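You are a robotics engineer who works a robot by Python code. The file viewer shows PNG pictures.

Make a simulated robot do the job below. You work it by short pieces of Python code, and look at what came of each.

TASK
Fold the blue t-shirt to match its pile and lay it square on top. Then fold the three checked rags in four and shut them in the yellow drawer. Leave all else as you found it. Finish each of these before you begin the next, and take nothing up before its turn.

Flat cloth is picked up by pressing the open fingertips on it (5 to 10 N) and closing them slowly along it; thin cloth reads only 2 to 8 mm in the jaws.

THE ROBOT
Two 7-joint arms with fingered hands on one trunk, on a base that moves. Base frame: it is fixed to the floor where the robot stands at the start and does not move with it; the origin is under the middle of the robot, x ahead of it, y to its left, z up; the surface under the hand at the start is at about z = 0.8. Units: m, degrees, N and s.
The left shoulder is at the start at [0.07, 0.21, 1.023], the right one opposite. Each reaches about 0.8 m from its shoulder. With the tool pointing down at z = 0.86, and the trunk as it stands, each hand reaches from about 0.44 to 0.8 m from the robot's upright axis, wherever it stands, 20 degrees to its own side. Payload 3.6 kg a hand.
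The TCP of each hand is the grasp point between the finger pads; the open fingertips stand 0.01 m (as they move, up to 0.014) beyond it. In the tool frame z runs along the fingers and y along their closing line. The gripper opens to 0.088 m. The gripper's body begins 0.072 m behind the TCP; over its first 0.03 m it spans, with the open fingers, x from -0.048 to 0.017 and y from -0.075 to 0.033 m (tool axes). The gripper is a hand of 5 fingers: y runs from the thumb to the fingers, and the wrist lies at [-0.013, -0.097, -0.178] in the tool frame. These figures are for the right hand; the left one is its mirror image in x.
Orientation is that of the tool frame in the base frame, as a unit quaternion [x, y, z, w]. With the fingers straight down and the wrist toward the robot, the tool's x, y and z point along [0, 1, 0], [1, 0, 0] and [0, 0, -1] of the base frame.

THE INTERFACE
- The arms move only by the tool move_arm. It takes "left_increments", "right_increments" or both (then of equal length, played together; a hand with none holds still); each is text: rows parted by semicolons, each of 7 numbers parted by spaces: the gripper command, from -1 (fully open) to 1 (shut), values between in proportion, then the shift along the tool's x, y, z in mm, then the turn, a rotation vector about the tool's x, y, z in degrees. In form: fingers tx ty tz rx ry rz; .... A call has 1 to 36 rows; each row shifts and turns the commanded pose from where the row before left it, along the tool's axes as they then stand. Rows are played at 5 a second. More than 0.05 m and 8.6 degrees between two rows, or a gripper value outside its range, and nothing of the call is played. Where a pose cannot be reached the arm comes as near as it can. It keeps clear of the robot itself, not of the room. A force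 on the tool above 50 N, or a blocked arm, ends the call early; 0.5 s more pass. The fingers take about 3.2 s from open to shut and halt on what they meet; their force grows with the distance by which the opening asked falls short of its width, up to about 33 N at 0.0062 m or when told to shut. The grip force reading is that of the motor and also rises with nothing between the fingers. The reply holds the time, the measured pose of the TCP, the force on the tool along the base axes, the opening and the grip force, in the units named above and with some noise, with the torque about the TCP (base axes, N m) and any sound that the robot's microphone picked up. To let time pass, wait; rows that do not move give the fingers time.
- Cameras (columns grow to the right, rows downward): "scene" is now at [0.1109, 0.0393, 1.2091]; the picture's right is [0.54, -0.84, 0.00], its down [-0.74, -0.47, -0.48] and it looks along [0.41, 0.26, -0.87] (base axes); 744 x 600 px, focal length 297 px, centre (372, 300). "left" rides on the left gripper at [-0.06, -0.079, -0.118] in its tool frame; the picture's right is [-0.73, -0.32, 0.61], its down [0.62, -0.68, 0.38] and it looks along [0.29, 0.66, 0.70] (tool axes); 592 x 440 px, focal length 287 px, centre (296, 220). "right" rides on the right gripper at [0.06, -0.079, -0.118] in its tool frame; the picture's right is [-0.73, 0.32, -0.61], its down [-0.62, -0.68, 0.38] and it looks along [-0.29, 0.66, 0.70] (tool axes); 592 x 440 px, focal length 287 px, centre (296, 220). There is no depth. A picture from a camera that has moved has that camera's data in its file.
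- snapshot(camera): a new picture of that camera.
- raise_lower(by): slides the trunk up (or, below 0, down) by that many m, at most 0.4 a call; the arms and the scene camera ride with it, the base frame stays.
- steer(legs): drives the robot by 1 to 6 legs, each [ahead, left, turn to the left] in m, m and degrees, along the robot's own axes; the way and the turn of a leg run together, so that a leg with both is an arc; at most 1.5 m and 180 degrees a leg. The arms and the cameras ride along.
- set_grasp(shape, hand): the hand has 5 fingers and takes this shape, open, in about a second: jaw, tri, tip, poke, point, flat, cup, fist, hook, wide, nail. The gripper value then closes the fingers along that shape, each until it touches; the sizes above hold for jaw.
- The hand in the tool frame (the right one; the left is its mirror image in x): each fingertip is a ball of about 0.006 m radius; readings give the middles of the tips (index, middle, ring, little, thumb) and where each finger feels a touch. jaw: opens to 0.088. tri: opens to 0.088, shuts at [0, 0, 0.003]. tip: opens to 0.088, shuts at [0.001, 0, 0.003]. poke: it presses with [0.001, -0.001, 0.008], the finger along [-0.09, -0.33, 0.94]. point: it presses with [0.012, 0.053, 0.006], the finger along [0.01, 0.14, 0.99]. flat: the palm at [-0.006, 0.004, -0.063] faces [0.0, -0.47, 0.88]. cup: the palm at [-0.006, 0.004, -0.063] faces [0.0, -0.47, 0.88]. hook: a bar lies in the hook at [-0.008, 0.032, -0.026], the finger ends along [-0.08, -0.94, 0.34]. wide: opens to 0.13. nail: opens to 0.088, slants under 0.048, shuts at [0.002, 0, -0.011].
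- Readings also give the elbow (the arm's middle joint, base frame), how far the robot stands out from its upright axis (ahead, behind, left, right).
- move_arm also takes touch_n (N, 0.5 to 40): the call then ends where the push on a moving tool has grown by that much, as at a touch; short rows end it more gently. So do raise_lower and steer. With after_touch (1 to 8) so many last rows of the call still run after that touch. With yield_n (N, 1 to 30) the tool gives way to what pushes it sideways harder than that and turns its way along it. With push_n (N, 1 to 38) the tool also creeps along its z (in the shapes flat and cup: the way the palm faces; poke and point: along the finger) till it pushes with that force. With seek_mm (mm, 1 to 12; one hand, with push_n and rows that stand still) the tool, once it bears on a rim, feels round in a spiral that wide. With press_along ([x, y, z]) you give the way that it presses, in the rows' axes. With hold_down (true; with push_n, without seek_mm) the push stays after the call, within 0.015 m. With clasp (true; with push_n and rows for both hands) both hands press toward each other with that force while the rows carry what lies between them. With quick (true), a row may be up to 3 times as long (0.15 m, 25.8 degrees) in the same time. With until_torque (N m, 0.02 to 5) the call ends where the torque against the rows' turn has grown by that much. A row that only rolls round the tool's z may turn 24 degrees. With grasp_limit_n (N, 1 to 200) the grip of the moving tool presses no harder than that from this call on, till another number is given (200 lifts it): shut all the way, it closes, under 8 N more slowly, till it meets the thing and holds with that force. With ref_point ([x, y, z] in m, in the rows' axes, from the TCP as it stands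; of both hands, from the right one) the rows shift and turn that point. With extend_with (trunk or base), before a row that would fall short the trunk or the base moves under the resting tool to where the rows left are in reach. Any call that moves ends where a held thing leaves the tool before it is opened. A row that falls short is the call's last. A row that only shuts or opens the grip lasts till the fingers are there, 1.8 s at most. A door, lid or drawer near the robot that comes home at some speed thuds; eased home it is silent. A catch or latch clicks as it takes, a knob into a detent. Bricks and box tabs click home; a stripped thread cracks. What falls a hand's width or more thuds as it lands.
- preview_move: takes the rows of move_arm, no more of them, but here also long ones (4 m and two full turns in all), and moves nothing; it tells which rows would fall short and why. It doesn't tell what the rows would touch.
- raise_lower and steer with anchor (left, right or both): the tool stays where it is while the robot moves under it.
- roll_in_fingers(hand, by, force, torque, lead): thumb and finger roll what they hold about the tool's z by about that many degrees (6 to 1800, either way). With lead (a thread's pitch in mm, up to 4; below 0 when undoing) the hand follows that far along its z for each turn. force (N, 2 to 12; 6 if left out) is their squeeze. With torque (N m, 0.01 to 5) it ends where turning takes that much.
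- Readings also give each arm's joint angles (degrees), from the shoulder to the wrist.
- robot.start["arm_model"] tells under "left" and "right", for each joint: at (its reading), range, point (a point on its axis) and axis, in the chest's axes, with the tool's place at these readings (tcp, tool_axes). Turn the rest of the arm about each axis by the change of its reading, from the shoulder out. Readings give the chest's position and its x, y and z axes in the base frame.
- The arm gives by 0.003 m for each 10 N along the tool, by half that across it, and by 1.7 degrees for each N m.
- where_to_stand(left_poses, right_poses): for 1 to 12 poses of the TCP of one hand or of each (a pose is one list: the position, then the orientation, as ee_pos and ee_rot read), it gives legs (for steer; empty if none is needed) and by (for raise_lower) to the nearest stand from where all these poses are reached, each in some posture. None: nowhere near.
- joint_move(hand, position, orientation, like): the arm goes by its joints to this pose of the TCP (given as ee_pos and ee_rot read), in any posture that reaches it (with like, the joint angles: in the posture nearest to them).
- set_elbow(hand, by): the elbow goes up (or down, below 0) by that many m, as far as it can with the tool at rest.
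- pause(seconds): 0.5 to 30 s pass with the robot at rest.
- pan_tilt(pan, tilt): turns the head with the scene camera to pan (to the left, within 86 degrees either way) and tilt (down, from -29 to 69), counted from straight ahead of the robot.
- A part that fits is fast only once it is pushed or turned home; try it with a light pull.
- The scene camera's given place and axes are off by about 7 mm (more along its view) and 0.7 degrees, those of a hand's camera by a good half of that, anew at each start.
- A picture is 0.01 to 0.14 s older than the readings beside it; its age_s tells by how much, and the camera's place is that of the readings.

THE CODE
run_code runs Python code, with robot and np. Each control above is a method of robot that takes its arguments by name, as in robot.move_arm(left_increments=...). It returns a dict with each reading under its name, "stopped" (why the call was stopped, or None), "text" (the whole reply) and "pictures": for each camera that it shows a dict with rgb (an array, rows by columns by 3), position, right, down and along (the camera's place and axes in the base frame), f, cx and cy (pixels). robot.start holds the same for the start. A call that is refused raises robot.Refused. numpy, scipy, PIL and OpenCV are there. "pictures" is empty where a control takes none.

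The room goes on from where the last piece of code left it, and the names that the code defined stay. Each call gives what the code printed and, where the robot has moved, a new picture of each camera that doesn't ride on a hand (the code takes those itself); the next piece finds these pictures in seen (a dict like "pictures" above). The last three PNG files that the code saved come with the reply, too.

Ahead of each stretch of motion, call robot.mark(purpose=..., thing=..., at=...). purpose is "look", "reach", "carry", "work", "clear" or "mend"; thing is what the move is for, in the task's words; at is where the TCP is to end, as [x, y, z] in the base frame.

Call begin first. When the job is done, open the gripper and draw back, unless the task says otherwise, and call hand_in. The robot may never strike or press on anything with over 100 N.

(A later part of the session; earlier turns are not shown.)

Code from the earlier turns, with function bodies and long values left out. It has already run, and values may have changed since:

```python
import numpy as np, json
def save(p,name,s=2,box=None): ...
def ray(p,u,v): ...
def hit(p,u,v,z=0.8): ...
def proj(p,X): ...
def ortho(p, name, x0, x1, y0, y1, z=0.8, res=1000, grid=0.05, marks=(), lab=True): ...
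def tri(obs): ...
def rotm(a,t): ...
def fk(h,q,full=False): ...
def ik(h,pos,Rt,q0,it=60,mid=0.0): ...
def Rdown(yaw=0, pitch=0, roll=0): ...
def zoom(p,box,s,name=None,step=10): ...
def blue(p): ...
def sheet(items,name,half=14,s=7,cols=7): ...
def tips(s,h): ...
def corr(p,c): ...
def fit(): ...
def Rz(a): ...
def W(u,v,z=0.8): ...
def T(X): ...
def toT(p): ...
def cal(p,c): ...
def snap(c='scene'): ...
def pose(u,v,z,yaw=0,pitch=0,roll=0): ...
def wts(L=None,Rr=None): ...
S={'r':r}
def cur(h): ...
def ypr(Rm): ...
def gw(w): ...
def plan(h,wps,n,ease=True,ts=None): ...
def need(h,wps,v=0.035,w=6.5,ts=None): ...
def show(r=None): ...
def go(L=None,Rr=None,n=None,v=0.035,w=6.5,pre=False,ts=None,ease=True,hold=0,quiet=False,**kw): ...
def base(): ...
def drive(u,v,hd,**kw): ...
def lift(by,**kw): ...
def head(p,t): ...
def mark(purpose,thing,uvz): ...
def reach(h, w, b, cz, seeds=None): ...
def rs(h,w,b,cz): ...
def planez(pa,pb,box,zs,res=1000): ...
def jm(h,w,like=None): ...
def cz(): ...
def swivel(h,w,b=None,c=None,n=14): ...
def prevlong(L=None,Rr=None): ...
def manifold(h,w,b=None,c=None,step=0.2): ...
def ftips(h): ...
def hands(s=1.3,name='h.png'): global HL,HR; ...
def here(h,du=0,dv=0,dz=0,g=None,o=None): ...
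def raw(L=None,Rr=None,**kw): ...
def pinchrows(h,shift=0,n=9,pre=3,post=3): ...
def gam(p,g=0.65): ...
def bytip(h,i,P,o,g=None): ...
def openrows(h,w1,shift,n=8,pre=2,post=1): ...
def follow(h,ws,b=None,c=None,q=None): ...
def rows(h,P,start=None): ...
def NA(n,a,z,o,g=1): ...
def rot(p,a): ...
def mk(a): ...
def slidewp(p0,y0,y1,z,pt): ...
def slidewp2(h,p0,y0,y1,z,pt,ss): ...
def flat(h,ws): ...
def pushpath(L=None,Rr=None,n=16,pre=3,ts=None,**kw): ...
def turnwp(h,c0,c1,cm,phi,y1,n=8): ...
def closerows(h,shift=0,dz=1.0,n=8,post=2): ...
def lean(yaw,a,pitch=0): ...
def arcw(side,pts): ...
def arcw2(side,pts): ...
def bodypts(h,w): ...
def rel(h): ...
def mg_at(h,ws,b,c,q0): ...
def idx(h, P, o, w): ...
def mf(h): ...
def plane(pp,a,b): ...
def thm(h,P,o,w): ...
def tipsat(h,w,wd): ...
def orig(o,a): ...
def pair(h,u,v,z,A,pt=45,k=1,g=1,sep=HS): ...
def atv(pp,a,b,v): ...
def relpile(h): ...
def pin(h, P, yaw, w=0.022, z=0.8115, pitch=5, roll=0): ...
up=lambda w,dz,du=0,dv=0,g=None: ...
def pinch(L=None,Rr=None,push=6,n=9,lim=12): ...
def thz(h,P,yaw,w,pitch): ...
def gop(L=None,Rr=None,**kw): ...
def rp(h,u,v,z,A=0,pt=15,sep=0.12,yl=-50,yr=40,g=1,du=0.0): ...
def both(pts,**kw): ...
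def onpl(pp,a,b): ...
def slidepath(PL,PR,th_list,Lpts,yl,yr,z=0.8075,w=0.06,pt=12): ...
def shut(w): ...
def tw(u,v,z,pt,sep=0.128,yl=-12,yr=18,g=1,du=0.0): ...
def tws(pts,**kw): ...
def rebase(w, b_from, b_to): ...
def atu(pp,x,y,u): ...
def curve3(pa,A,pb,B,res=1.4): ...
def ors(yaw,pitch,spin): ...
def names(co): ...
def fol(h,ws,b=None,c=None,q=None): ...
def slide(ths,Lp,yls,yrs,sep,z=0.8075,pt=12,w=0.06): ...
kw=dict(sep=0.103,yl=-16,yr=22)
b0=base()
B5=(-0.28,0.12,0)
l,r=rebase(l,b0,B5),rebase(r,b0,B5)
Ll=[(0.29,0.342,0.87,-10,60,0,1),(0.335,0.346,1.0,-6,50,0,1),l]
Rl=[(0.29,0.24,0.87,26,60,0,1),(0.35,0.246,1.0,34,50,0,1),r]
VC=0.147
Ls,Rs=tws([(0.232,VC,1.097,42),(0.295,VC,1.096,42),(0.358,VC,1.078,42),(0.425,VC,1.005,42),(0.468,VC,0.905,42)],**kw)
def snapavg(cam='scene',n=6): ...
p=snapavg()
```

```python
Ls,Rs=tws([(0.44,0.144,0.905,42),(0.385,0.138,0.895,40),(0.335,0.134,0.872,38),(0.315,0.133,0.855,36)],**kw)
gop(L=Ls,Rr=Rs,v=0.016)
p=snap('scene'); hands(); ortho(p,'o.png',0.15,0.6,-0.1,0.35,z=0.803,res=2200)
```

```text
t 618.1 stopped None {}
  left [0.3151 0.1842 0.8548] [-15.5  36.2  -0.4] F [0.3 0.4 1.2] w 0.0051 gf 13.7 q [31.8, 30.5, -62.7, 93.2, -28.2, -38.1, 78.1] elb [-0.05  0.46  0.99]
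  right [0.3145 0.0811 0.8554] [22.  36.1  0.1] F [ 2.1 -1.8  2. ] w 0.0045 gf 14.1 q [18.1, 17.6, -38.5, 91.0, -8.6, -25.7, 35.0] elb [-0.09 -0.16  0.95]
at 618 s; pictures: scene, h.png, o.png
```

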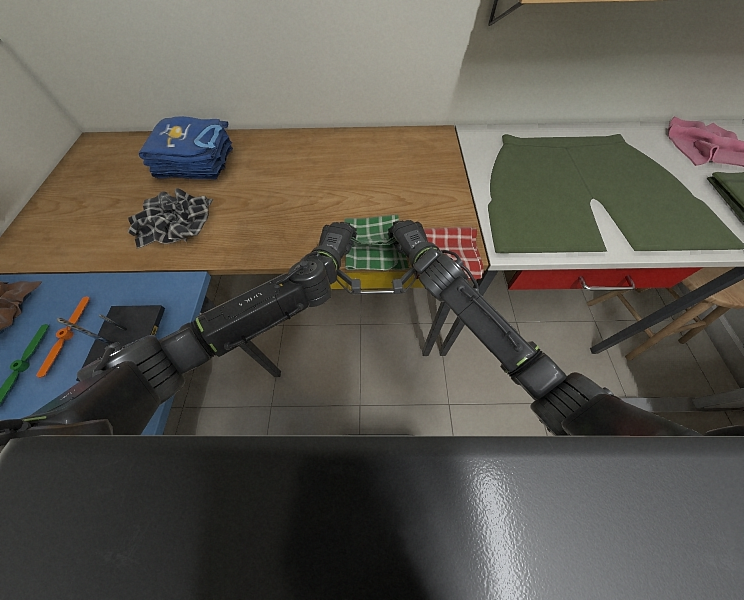

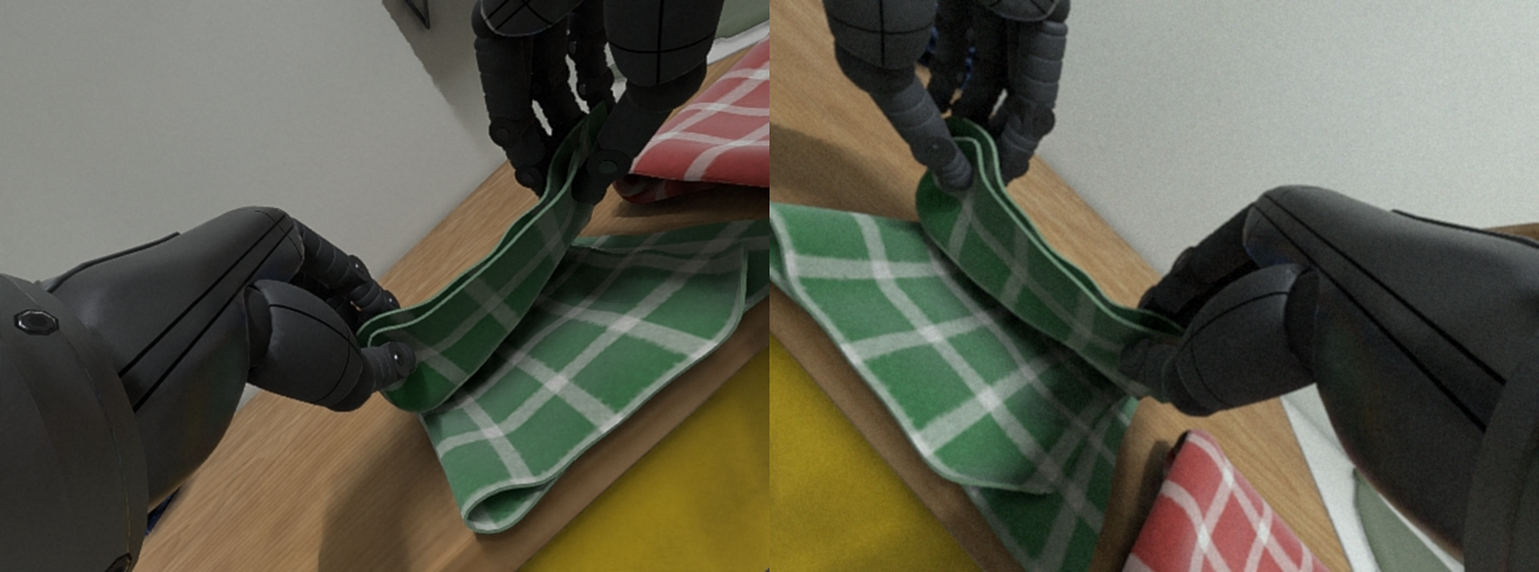

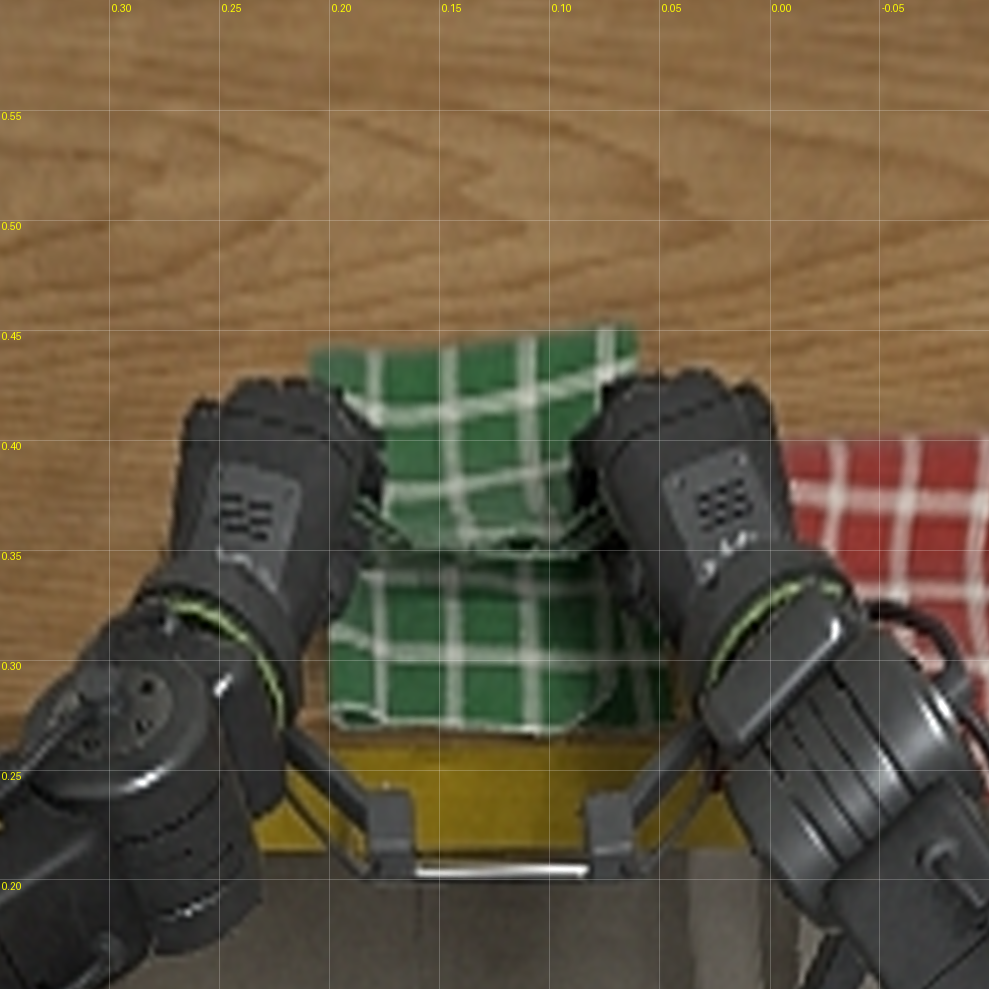

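```python
f0=(mf('left'),mf('right'))
Ls,Rs=tws([(0.297,0.132,0.834,33),(0.289,0.132,0.8130,30)],**kw)
gop(L=Ls,Rr=Rs,v=0.011,hold=1)
print(mf('left')-f0[0],mf('right')-f0[1]); hands(name='h0.png')
Ls,Rs=tws([(0.28,0.134,0.8125,30),(0.270,0.136,0.8113,32)],**kw)
gop(L=Ls,Rr=Rs,n=5)
print(mf('left')-f0[0],mf('right')-f0[1])
p=snap('scene'); hands(); ortho(p,'o.png',0.15,0.6,-0.1,0.35,z=0.803,res=2200)
```

```text
t 620.0 stopped None {}
  left [0.2886 0.1835 0.8136] [-16.3  29.8   0.3] F [ 1.1 -0.   4.3] w 0.0051 gf 14.2 q [30.1, 30.4, -65.0, 92.5, -23.9, -39.6, 75.0] elb [-0.06  0.46  0.99]
  right [0.2895 0.0801 0.8137] [22.2 30.  -0. ] F [ 2.3 -1.4  2.8] w 0.0039 gf 13.5 q [16.6, 18.6, -41.4, 90.0, -8.1, -28.4, 36.0] elb [-0.1  -0.17  0.94]
[ 0.85 -0.37  3.1 ] [0.17 0.38 0.8 ]
t 621.5 stopped None {}
  left [0.2697 0.1875 0.8129] [-16.   32.2  -0.2] F [ 0.8 -0.   3.8] w 0.0051 gf 14.2 q [26.6, 32.3, -64.7, 95.7, -30.8, -39.8, 79.9] elb [-0.07  0.47  0.98]
  right [0.2697 0.0846 0.8125] [22.  31.9 -0.2] F [ 2.3 -1.1  2.8] w 0.0039 gf 13.7 q [11.5, 17.4, -39.1, 93.2, -13.6, -27.3, 36.9] elb [-0.13 -0.16  0.93]
[ 0.53 -0.41  2.6 ] [0.23 0.67 0.8 ]
at 622 s; pictures: scene, h0.png, h.png, o.png
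```

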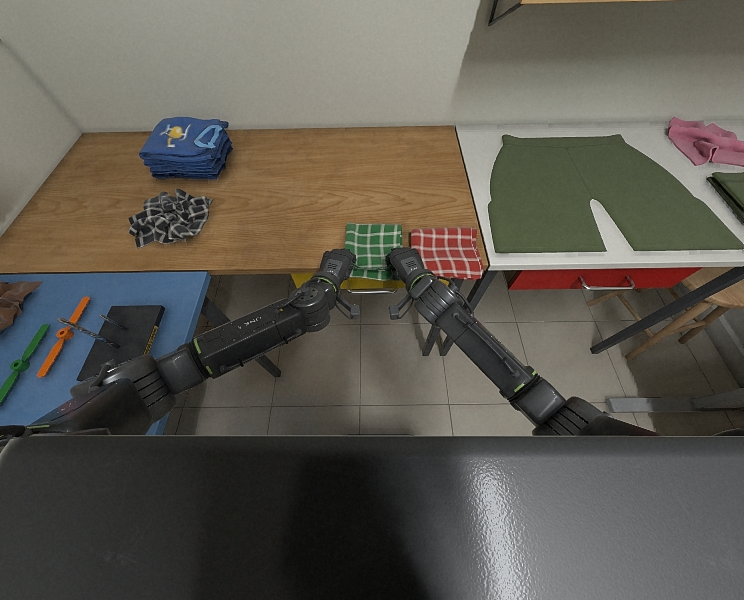

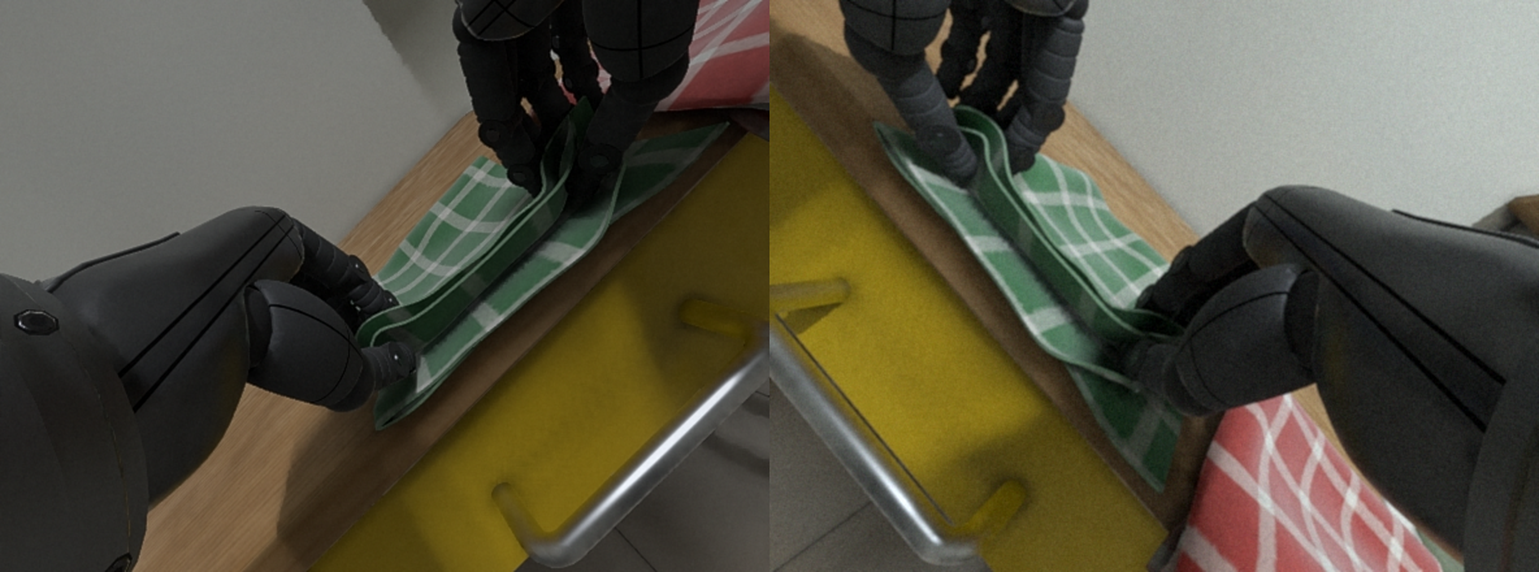

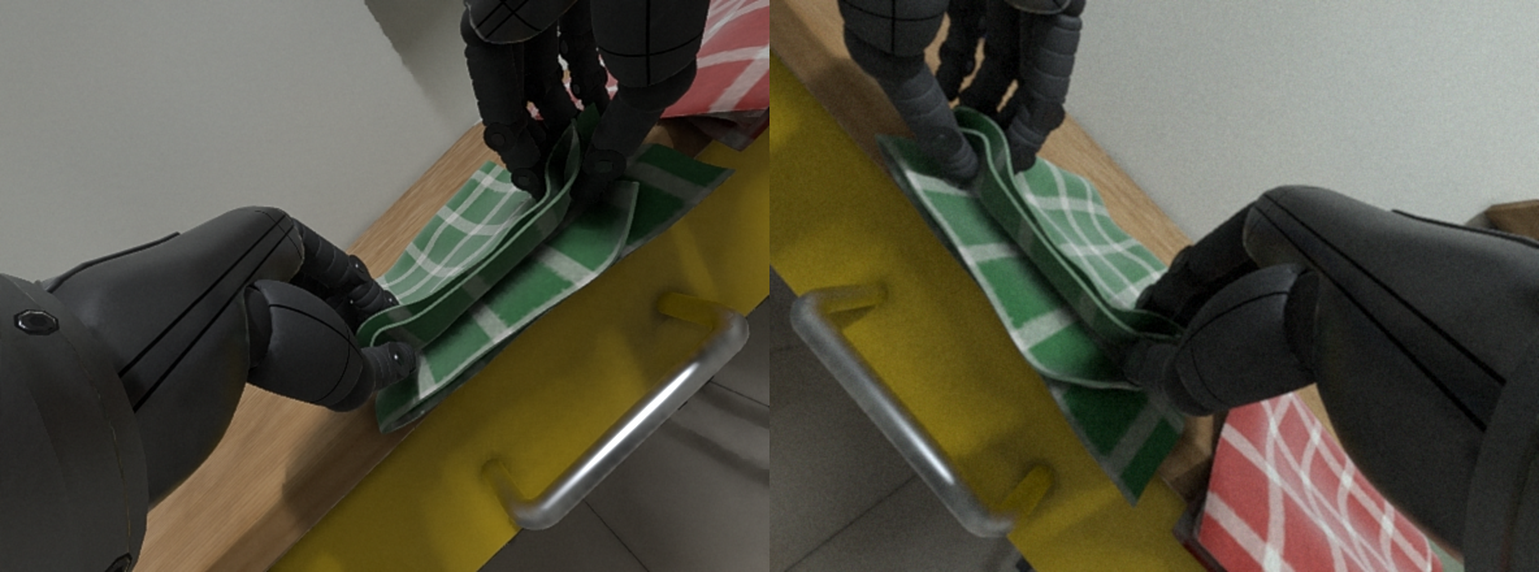

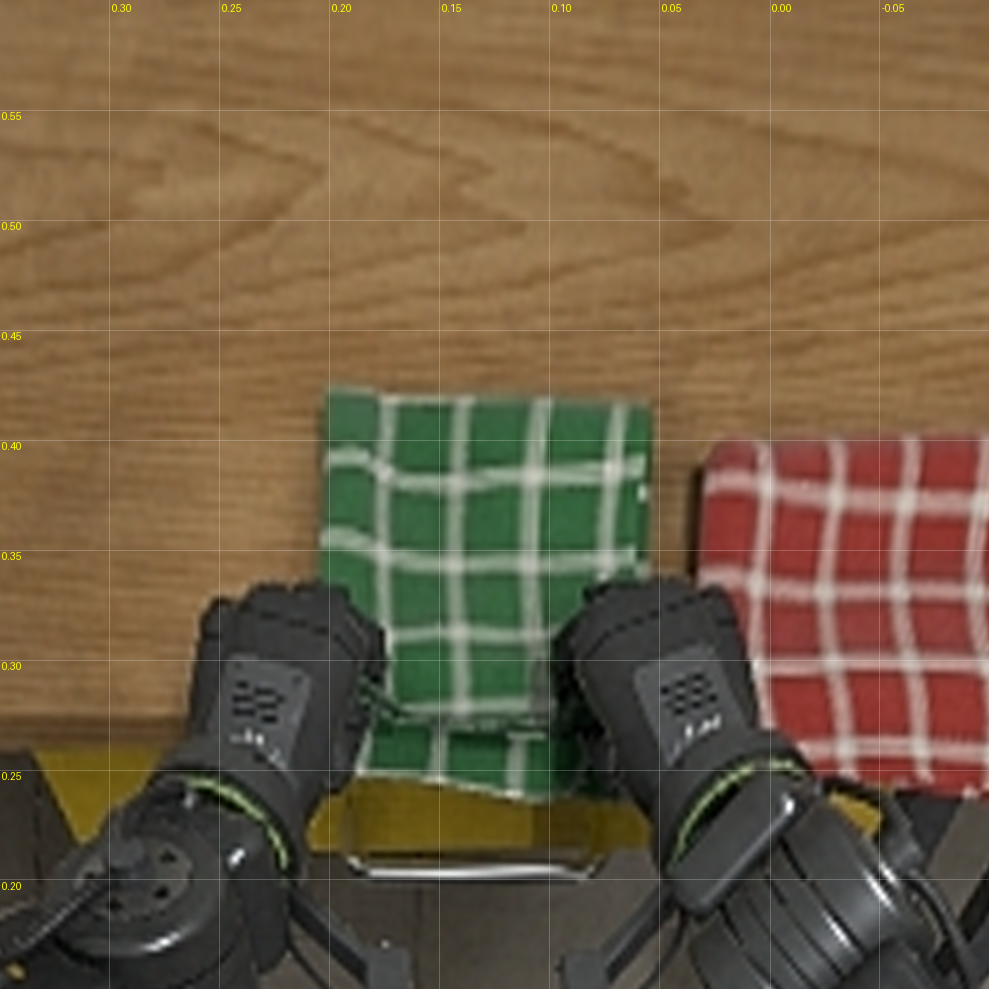

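```python
mark('clear','green checked rag',(0.23,0.2,0.84))
Ls=[thm('left',(0.263,0.189,0.8125),(-16,36,0),0.012),thm('left',(0.253,0.192,0.814),(-16,42,0),0.03),thm('left',(0.212,0.205,0.818),(-16,45,0),0.04)]
Rs=[thm('right',(0.261,0.082,0.8125),(22,36,0),0.012),thm('right',(0.249,0.078,0.815),(22,42,0),0.03),thm('right',(0.208,0.066,0.82),(22,45,0),0.04)]
gop(L=Ls,Rr=Rs,n=12,ts=[0.3,0.65,1.0],ease=False)
p=snapavg(); hands(); ortho(p,'o.png',0.15,0.65,-0.15,0.9,z=0.805,res=1400)
```

```text
t 625.2 stopped None {}
  left [0.2282 0.2006 0.8392] [-16.1  45.    0.5] F [0.7 1.3 1.8] w 0.039 gf 0.1 q [13.7, 35.8, -58.6, 103.8, -58.6, -39.5, 94.9] elb [-0.13  0.49  0.97]
  right [0.2236 0.072  0.8409] [22.  45.2 -0. ] F [ 2.9 -3.1  2. ] w 0.039 gf 0.2 q [-5.4, 13.9, -27.3, 102.7, -27.3, -11.4, 37.3] elb [-0.21 -0.15  0.92]
at 625 s; pictures: scene, h.png, o.png
```

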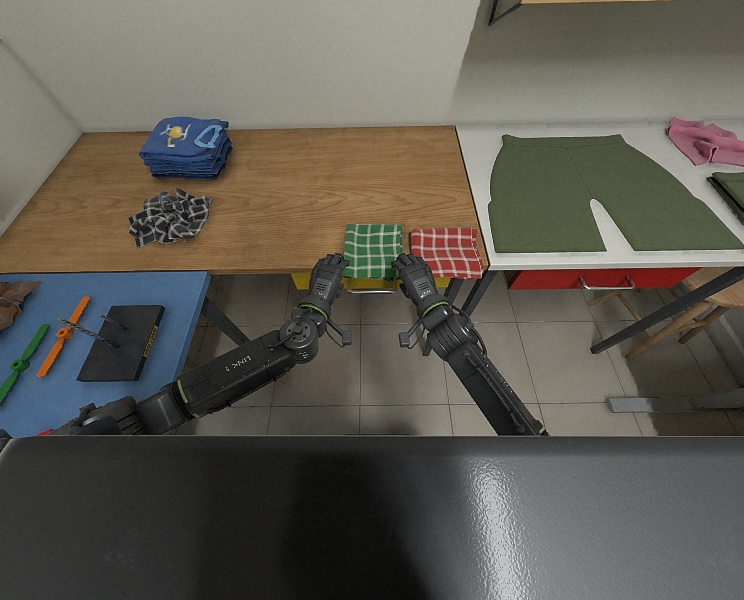

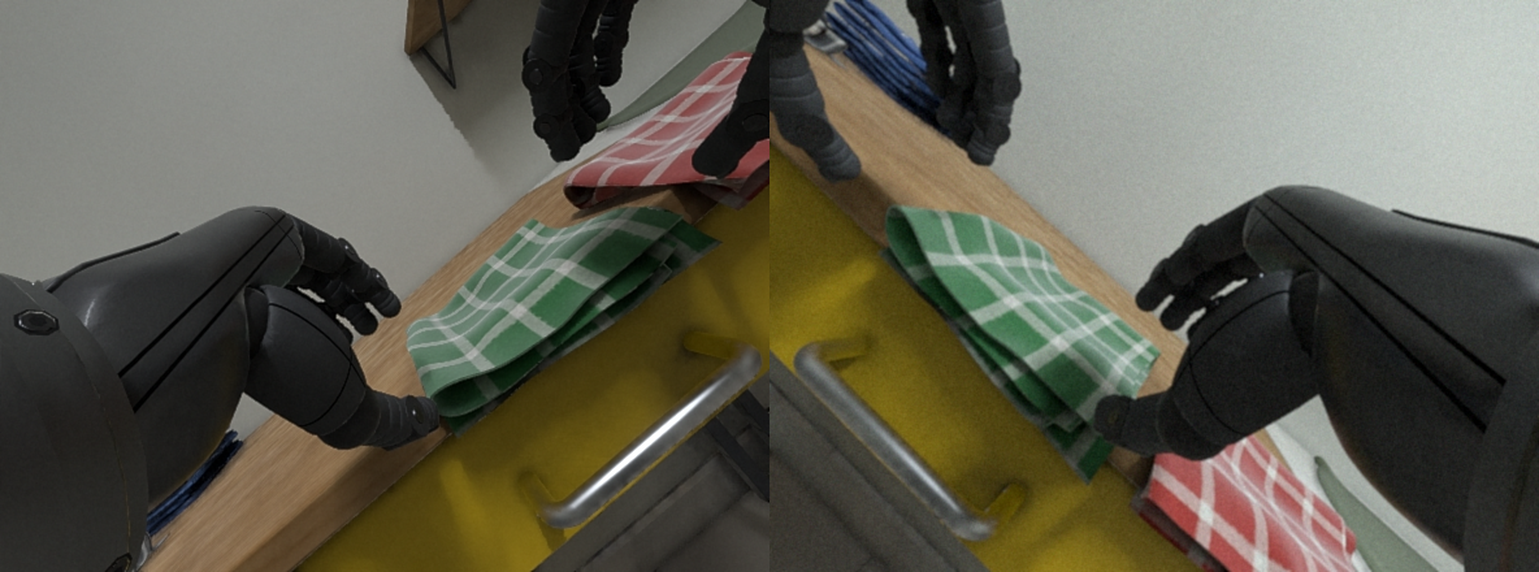

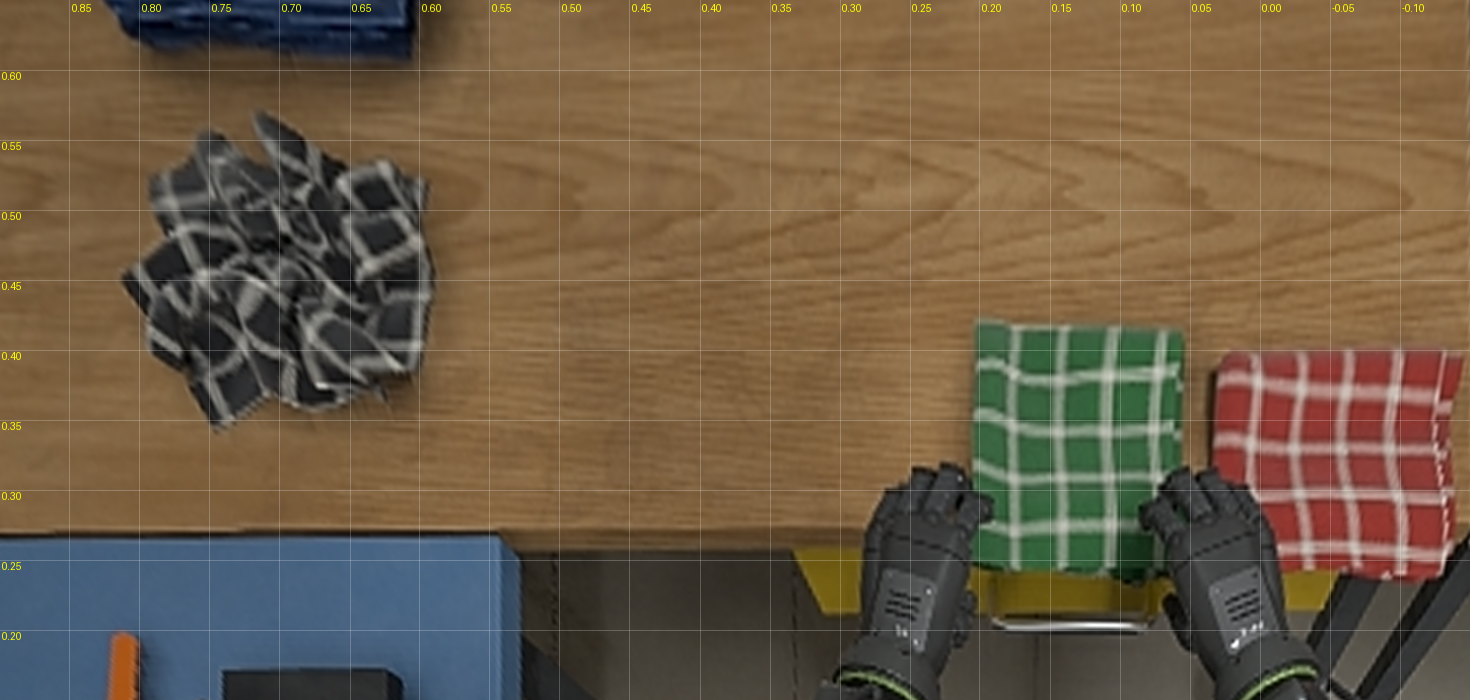

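```python
zoom(p,(120,180,220,255),12,'a.png',step=5)
for b,c in [((-0.08,0.27,35),1.222),((-0.12,0.22,30),1.222)]:
    print(b)
    fol('right',[(0.33,0.55,0.86,50,45,0,0),(0.38,0.63,0.83,50,40,0,0),(0.38,0.63,0.81,45,0,0,0),(0.38,0.45,1.1,50,40,0,0)],b=b,c=c)
    fol('left',[(0.28,0.62,0.92,10,35,0,0),(0.34,0.70,0.83,10,40,0,0),(0.36,0.74,0.81,0,0,0,0),(0.3,0.5,0.86,10,60,0,0)],b=b,c=c)
```

```text
(-0.08, 0.27, 35)
right [0.33, 0.55, 0.86, 50.0, 45.0, 0.0] [ -6   5 -32 104 -49 -22  50] err 0.000 mg 27 elb [0.1  0.12 0.91] wr [0.21 0.39 0.92]
   right [0.38, 0.63, 0.83, 50.0, 40.0, 0.0] [ 18   5 -44  79 -48 -29  67] err 0.000 mg 27 elb [0.19 0.2  0.94] wr [0.27 0.48 0.9 ]
   right [0.38, 0.63, 0.81, 45.0, 0.0, 0.0] [ 45   6 -63  68  15 -63  49] err 0.000 mg 18 elb [0.29 0.26 1.02] wr [0.32 0.55 0.99]
   right [0.38, 0.45, 1.1, 50.0, 40.0, 0.0] [ 42  53 -51 144   4 -70  63] err 0.000 mg 0 elb [0.35 0.03 1.08] wr [0.27 0.3  1.17]
left [0.28, 0.62, 0.92, 10.0, 35.0, 0.0] [ 26  47 -60 121 -15 -41  66] err 0.000 mg 22 elb [-0.17  0.71  1.02] wr [0.1  0.6  1.01] pin 0.09
   left [0.34, 0.7, 0.83, 10.0, 40.0, 0.0] [ 21  32 -46  86 -33 -11  72] err 0.000 mg 54 elb [-0.13  0.66  0.98] wr [0.15 0.68 0.9 ] pin 0.02
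   left [0.36, 0.74, 0.81, 0.0, 0.0, 0.0] [  90   15 -147   62    5    6  120] err 0.037 mg 0 elb [0.07 0.7  1.2 ] wr [0.27 0.74 1.  ] pin 0.19
   left [0.3, 0.5, 0.86, 10.0, 60.0, 0.0] [ 17  27 -75  99 -87 -49 113] err 0.000 mg 32 elb [-0.14  0.63  0.95] wr [0.1  0.48 0.87] pin 0.16
(-0.12, 0.22, 30)
right [0.33, 0.55, 0.86, 50.0, 45.0, 0.0] [ 10   1 -38  87 -49 -22  57] err 0.000 mg 23 elb [0.1  0.12 0.92] wr [0.21 0.39 0.92]
   right [0.38, 0.63, 0.83, 50.0, 40.0, 0.0] [ 35  -5 -54  52 -57 -24  87] err 0.000 mg 17 elb [0.18 0.21 0.98] wr [0.27 0.48 0.9 ]
   right [0.38, 0.63, 0.81, 45.0, 0.0, 0.0] [ 61 -23 -67  11  31 -37  33] err 0.002 mg 0 elb [0.19 0.32 1.1 ] wr [0.32 0.55 0.99]
   right [0.38, 0.45, 1.1, 50.0, 40.0, 0.0] [ 56  41 -63 126   7 -63  63] err 0.000 mg 17 elb [0.32 0.02 1.1 ] wr [0.27 0.3  1.17]
left [0.28, 0.62, 0.92, 10.0, 35.0, 0.0] [ 30  52 -58 113 -12 -35  71] err 0.000 mg 30 elb [-0.18  0.69  1.05] wr [0.1  0.6  1.01] pin 0.10
   left [0.34, 0.7, 0.83, 10.0, 40.0, 0.0] [ 24  32 -41  74 -32  -3  73] err 0.000 mg 54 elb [-0.12  0.63  0.99] wr [0.15 0.68 0.9 ] pin 0.02
   left [0.36, 0.74, 0.81, 0.0, 0.0, 0.0] [  76   22 -123   39  -41   23  143] err 0.000 mg 24 elb [0.03 0.66 1.14] wr [0.26 0.75 0.99] pin 0.14
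   left [0.3, 0.5, 0.86, 10.0, 60.0, 0.0] [ 24  33 -75  95 -82 -50 120] err 0.000 mg 30 elb [-0.13  0.62  0.98] wr [0.1  0.48 0.87] pin 0.15
at 625 s; pictures: a.png
```

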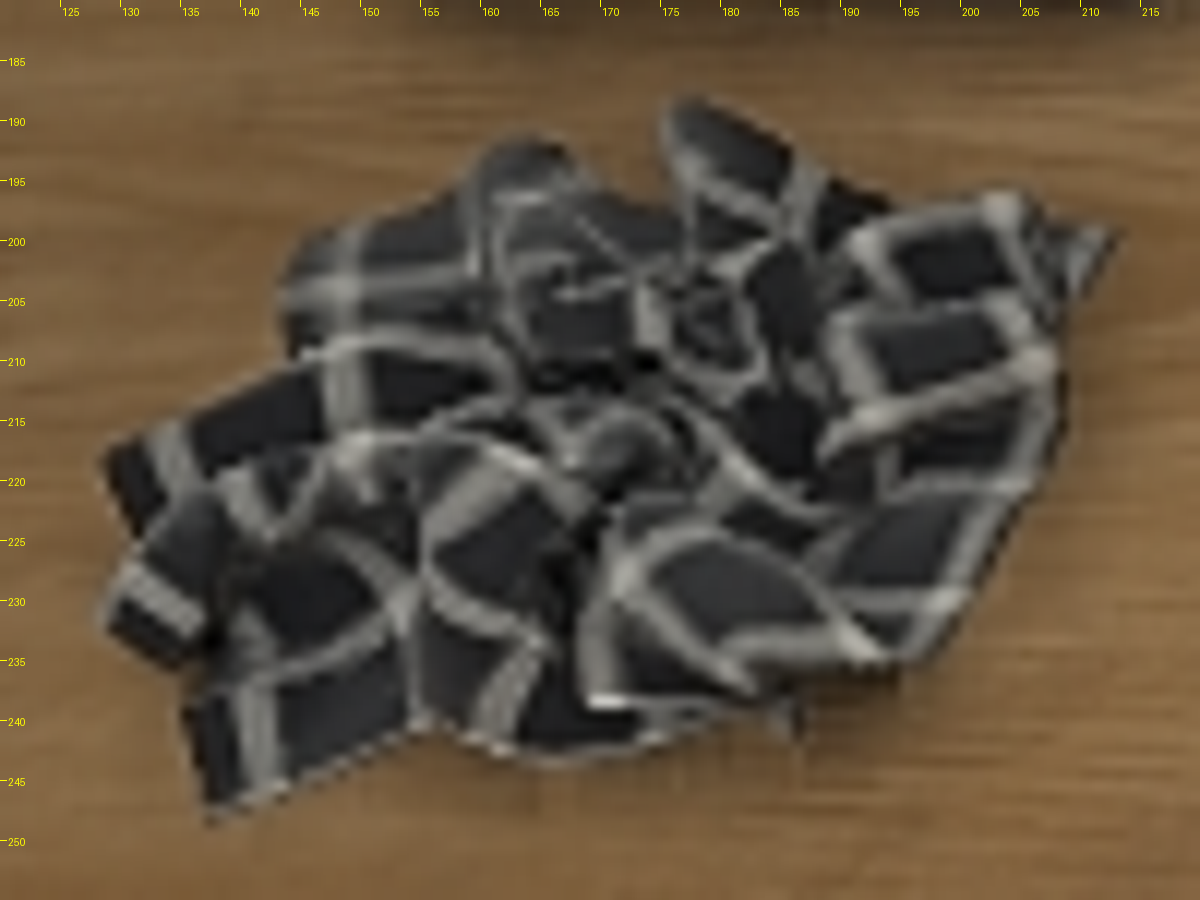

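```python
B6=(-0.15,0.29,22); b0=base()
lt=(0.25,0.68,1.06,-5,22,0,gw(0.046)); rt=(0.30,0.525,0.875,50,40,0,gw(0.04))
l,r=rebase(lt,b0,B6),rebase(rt,b0,B6); print(np.round(l,3),np.round(r,3))
Lw=[(0.225,0.25,0.93,-20,36,0,gw(0.044)),l]; Rw=[(0.218,0.10,0.865,24,43,0,gw(0.04)),r]
fol('left',Lw); fol('right',Rw); fol('left',[lt],b=B6)
mark('reach','black checked rag',rt[:3])
gop(L=Lw,Rr=Rw,v=0.035)
drive(*B6)
head(12,60)
p=snapavg(); hands(); ortho(p,'o.png',0.28,0.62,0.52,0.88,z=0.81,res=3000); show()
```

```text
[  0.239   0.332   1.06  -27.5    22.      0.     -0.045] [ 0.225  0.17   0.875 27.5   40.     0.     0.091]
left [0.225, 0.25, 0.93, -20.0, 36.0, 0.0] [ 23  52 -55 123 -17 -41  71] err 0.000 mg 21 elb [-0.11  0.56  1.04] wr [0.06 0.32 1.02] pin 0.23
   left [0.239, 0.332, 1.06, -27.5, 22.0, 0.0] [ 57  73 -60 125  52 -41  35] err 0.000 mg 19 elb [-0.1   0.62  1.17] wr [0.11 0.42 1.19] pin 0.28
right [0.218, 0.1, 0.865, 24.0, 43.0, 0.0] [  1  18 -36 107 -26 -22  41] err 0.000 mg 37 elb [-0.19 -0.16  0.92] wr [0.05 0.01 0.93]
   right [0.225, 0.17, 0.875, 27.5, 40.0, 0.0] [ 11  14 -47 102 -25 -31  43] err 0.000 mg 36 elb [-0.14 -0.14  0.93] wr [0.06 0.07 0.95]
left [0.25, 0.68, 1.06, -5.0, 22.0, 0.0] [ 60  74 -64 125  52 -40  36] err 0.000 mg 19 elb [-0.18  0.81  1.18] wr [0.1  0.71 1.19] pin 0.25
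t 628.5 stopped None {}
  left [0.2378 0.3334 1.0603] [-27.5  22.3  -0.2] F [0.3 0.5 0.7] w 0.045 gf 0.2 q [60.6, 74.9, -64.1, 126.4, 51.3, -39.3, 37.1] elb [-0.11  0.62  1.18]
  right [0.2254 0.1699 0.875 ] [27.4 40.   0.2] F [ 2.1 -2.3  1.9] w 0.039 gf 0.1 q [6.6, 10.7, -42.0, 103.6, -21.5, -28.8, 34.5] elb [-0.15 -0.13  0.92]
base [-0.146  0.285 22.4  ] None [0.56, 0.27, 0.57, 0.31]
t 632.0 stopped None {}
  left [0.2491 0.6802 1.0603] [-4.6 22.4 -0.2] F [-0.1  0.4  0.9] w 0.045 gf 0.1 q [60.6, 74.9, -64.1, 126.4, 51.3, -39.3, 37.1] elb [-0.18  0.81  1.18]
  right [0.3012 0.5247 0.8749] [50.4 40.   0.2] F [ 2.8 -1.3  1.6] w 0.039 gf 0.0 q [6.6, 10.8, -42.0, 103.6, -21.5, -28.8, 34.5] elb [0.07 0.1  0.92]
at 632 s; pictures: scene, h.png, o.png
```

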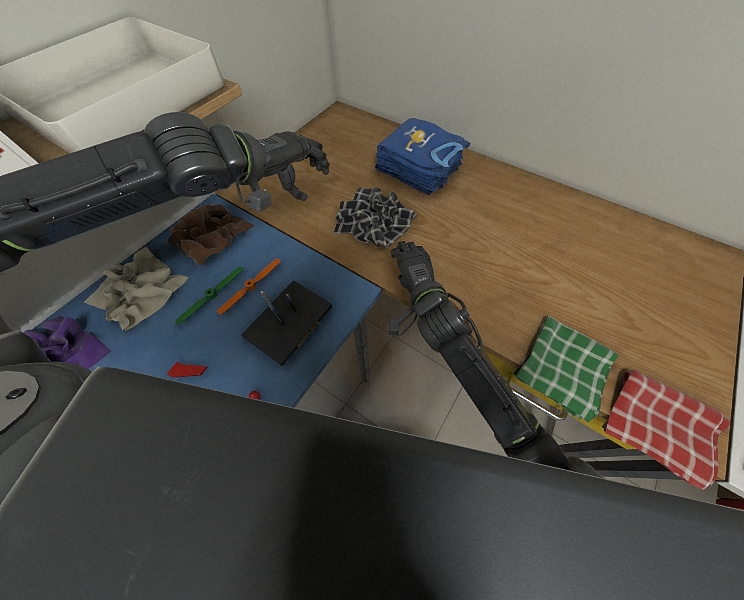

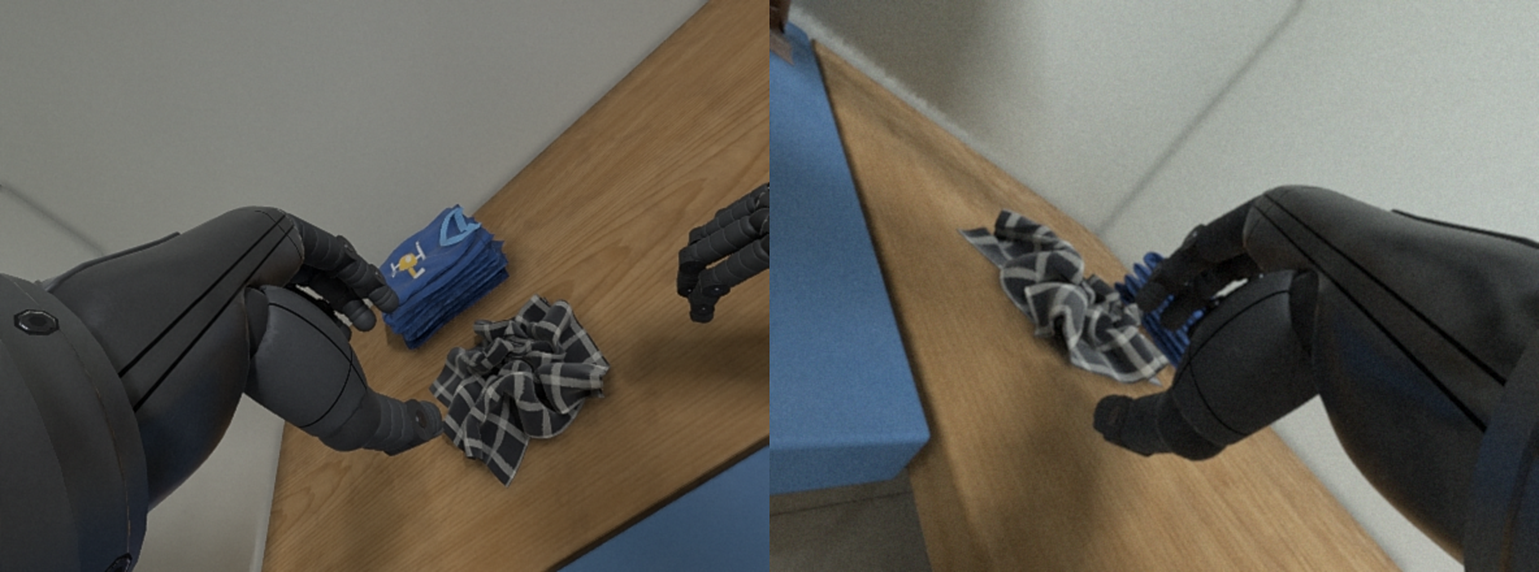

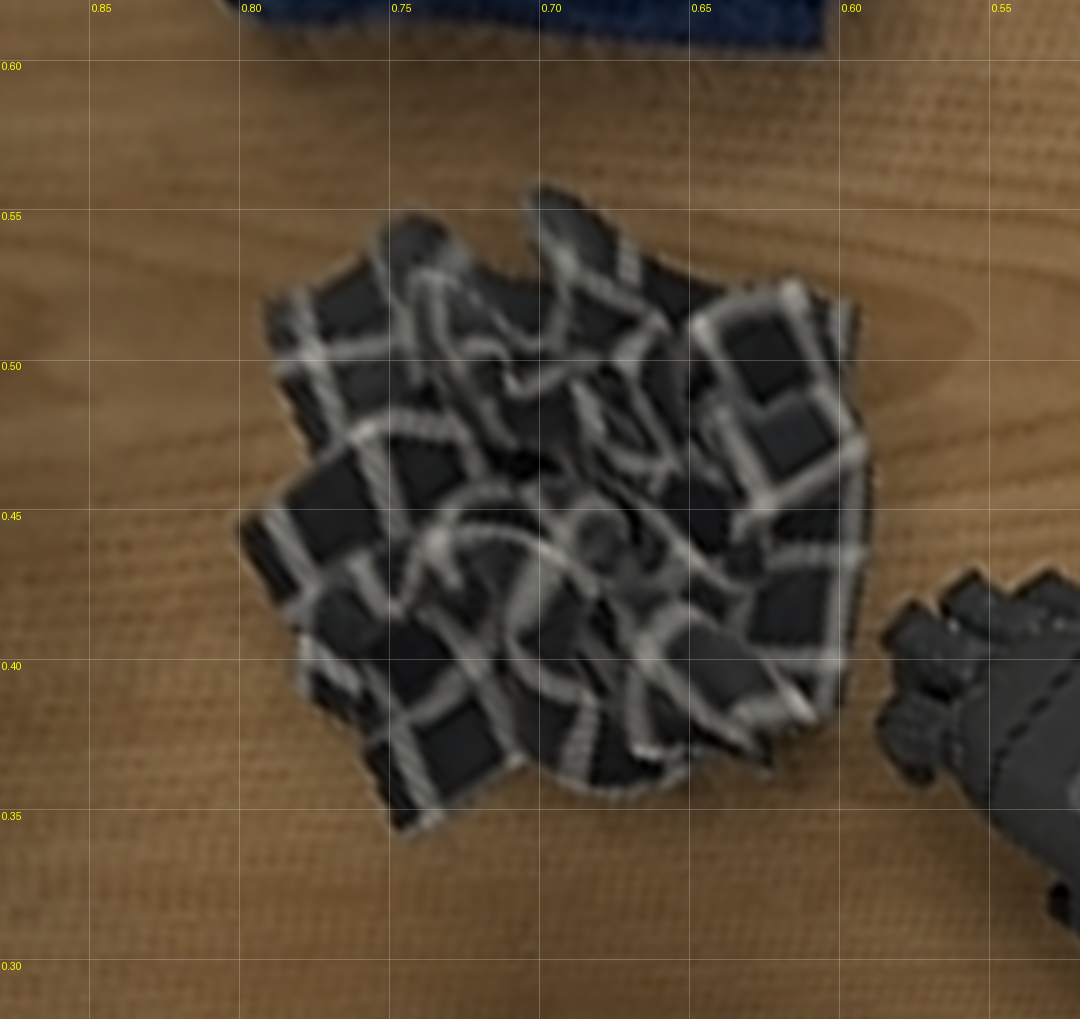

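```python
HL=snapavg('left'); HR=snapavg('right')
def bright(q,g=0.7):
    a=dict(q); a['rgb']=(255*(q['rgb']/255.)**g).astype(np.uint8); return a
zoom(bright(HL),(325,215,480,380),7,'a.png'); zoom(bright(HR),(135,150,315,310),7,'b.png')
```

```text
at 632 s; pictures: a.png, b.png
```

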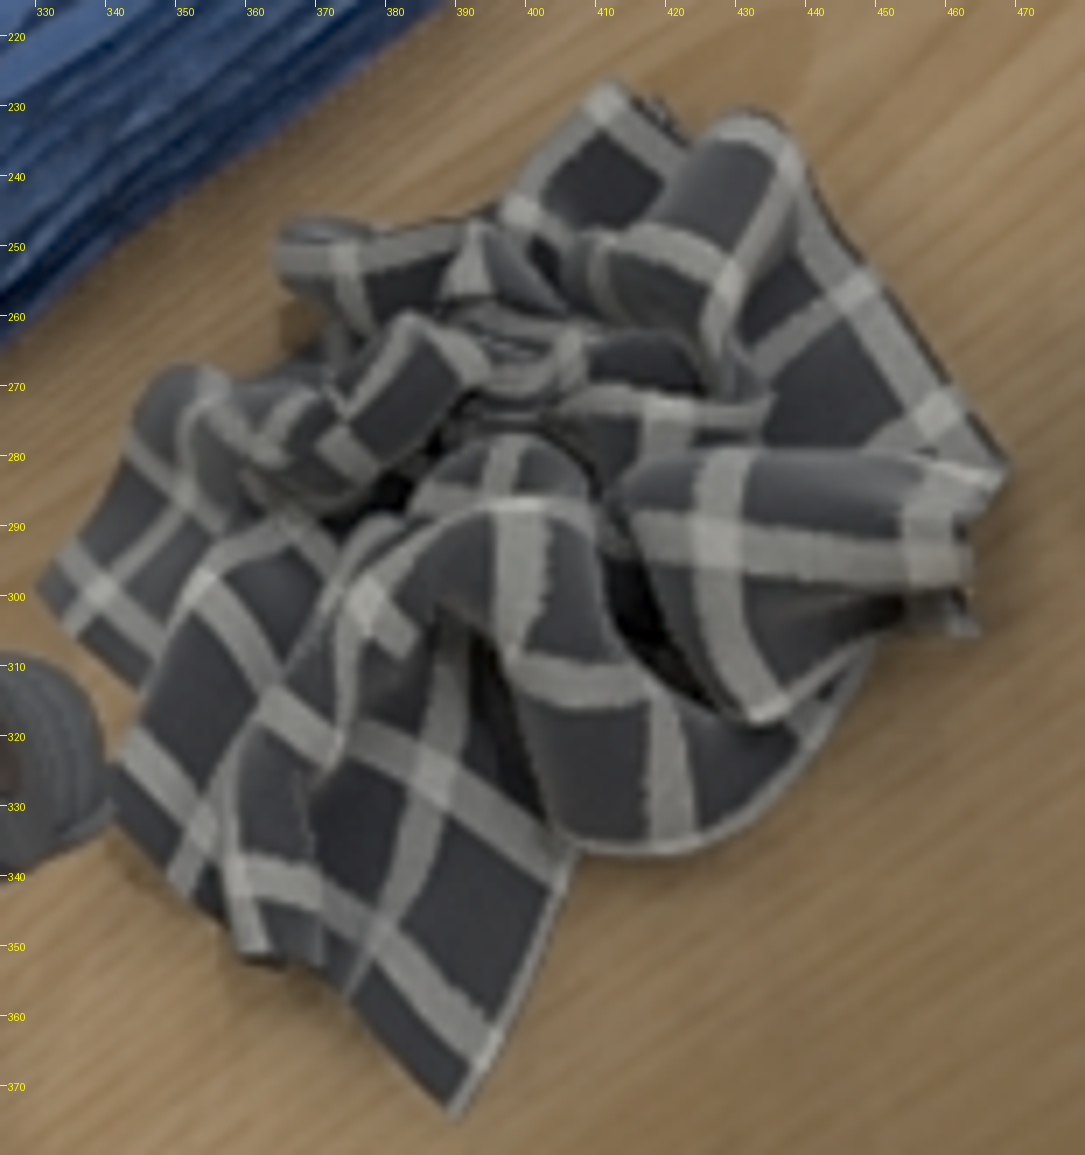

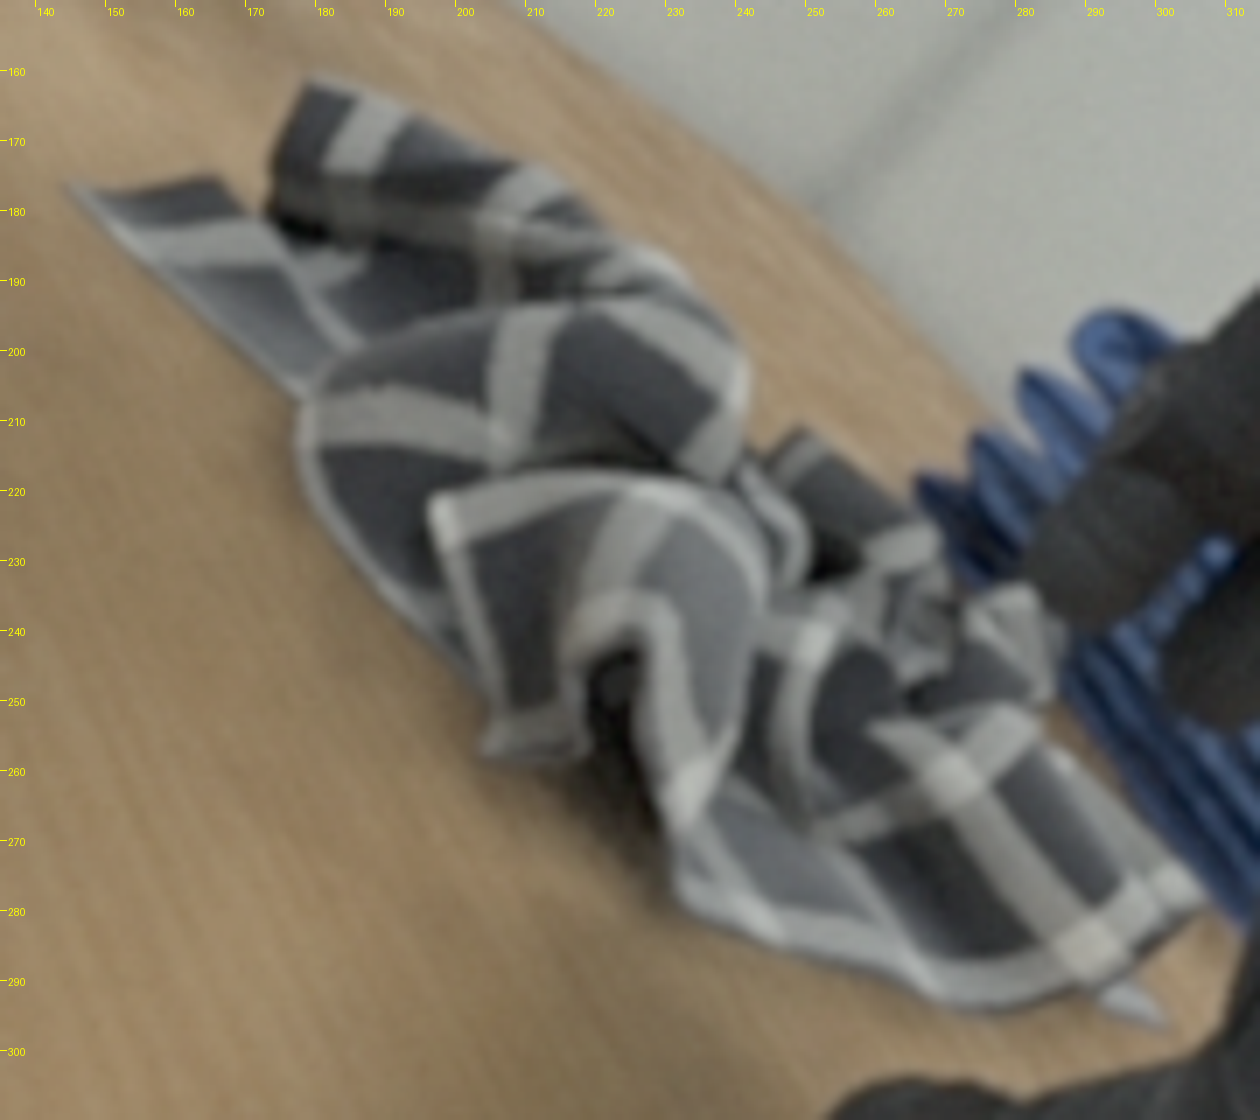

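```python
for nm,l_,r_ in [('corner',(465,305.5),(203.5,257)),('archtop',(463,296),(225,241)),('archtopL',(458,295),(218,238)),('peak',(433,318),(197,222)),('ridgecross',(427,293),(227,221)),('rfoot',(469,282),(232,279)),('rstripe',(462,283),(232,263)),('A',(390,374),(144,176)),('C',(419,229),(302,297)),('cross',(459,274),(243,281))]:
    print(nm,tri([(HL,*l_),(HR,*r_)]))
print(hit(HR,203.5,257,0.802),hit(HL,465,305.5,0.802))
```

```text
corner (array([0.36441427, 0.62724861, 0.80042893]), [array([0.6, 1.8]), array([2.4, 0.2])])
archtop (array([0.36039589, 0.62045445, 0.82610164]), [array([-0.2, -0.8]), array([-1. , -0.1])])
archtopL (array([0.36160733, 0.62576355, 0.82496123]), [array([0.7, 2.7]), array([3.6, 0.3])])
peak (array([0.36570941, 0.66580322, 0.81285117]), [array([0.5, 1.9]), array([2.3, 0.3])])
ridgecross (array([0.38273646, 0.65169808, 0.83296404]), [array([0.5, 2.3]), array([2.9, 0.3])])
rfoot (array([0.38834264, 0.60381451, 0.80006498]), [array([0.3, 1.4]), array([1.9, 0.1])])
rstripe (array([0.38272773, 0.61178487, 0.81218777]), [array([0.4, 1.9]), array([2.5, 0.2])])
A (array([0.34364709, 0.75101494, 0.80109074]), [array([1. , 3.2]), array([3.6, 0.6])])
C (array([0.52843527, 0.59729376, 0.79867097]), [array([0. , 0.7]), array([0.9, 0.1])])
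cross (array([0.40736523, 0.60530435, 0.79922199]), [array([0.3, 1.4]), array([1.9, 0.1])])
[0.3582855  0.62408277 0.802     ] [0.36566006 0.62626714 0.802     ]
at 632 s; pictures: none, as the robot has not moved
```

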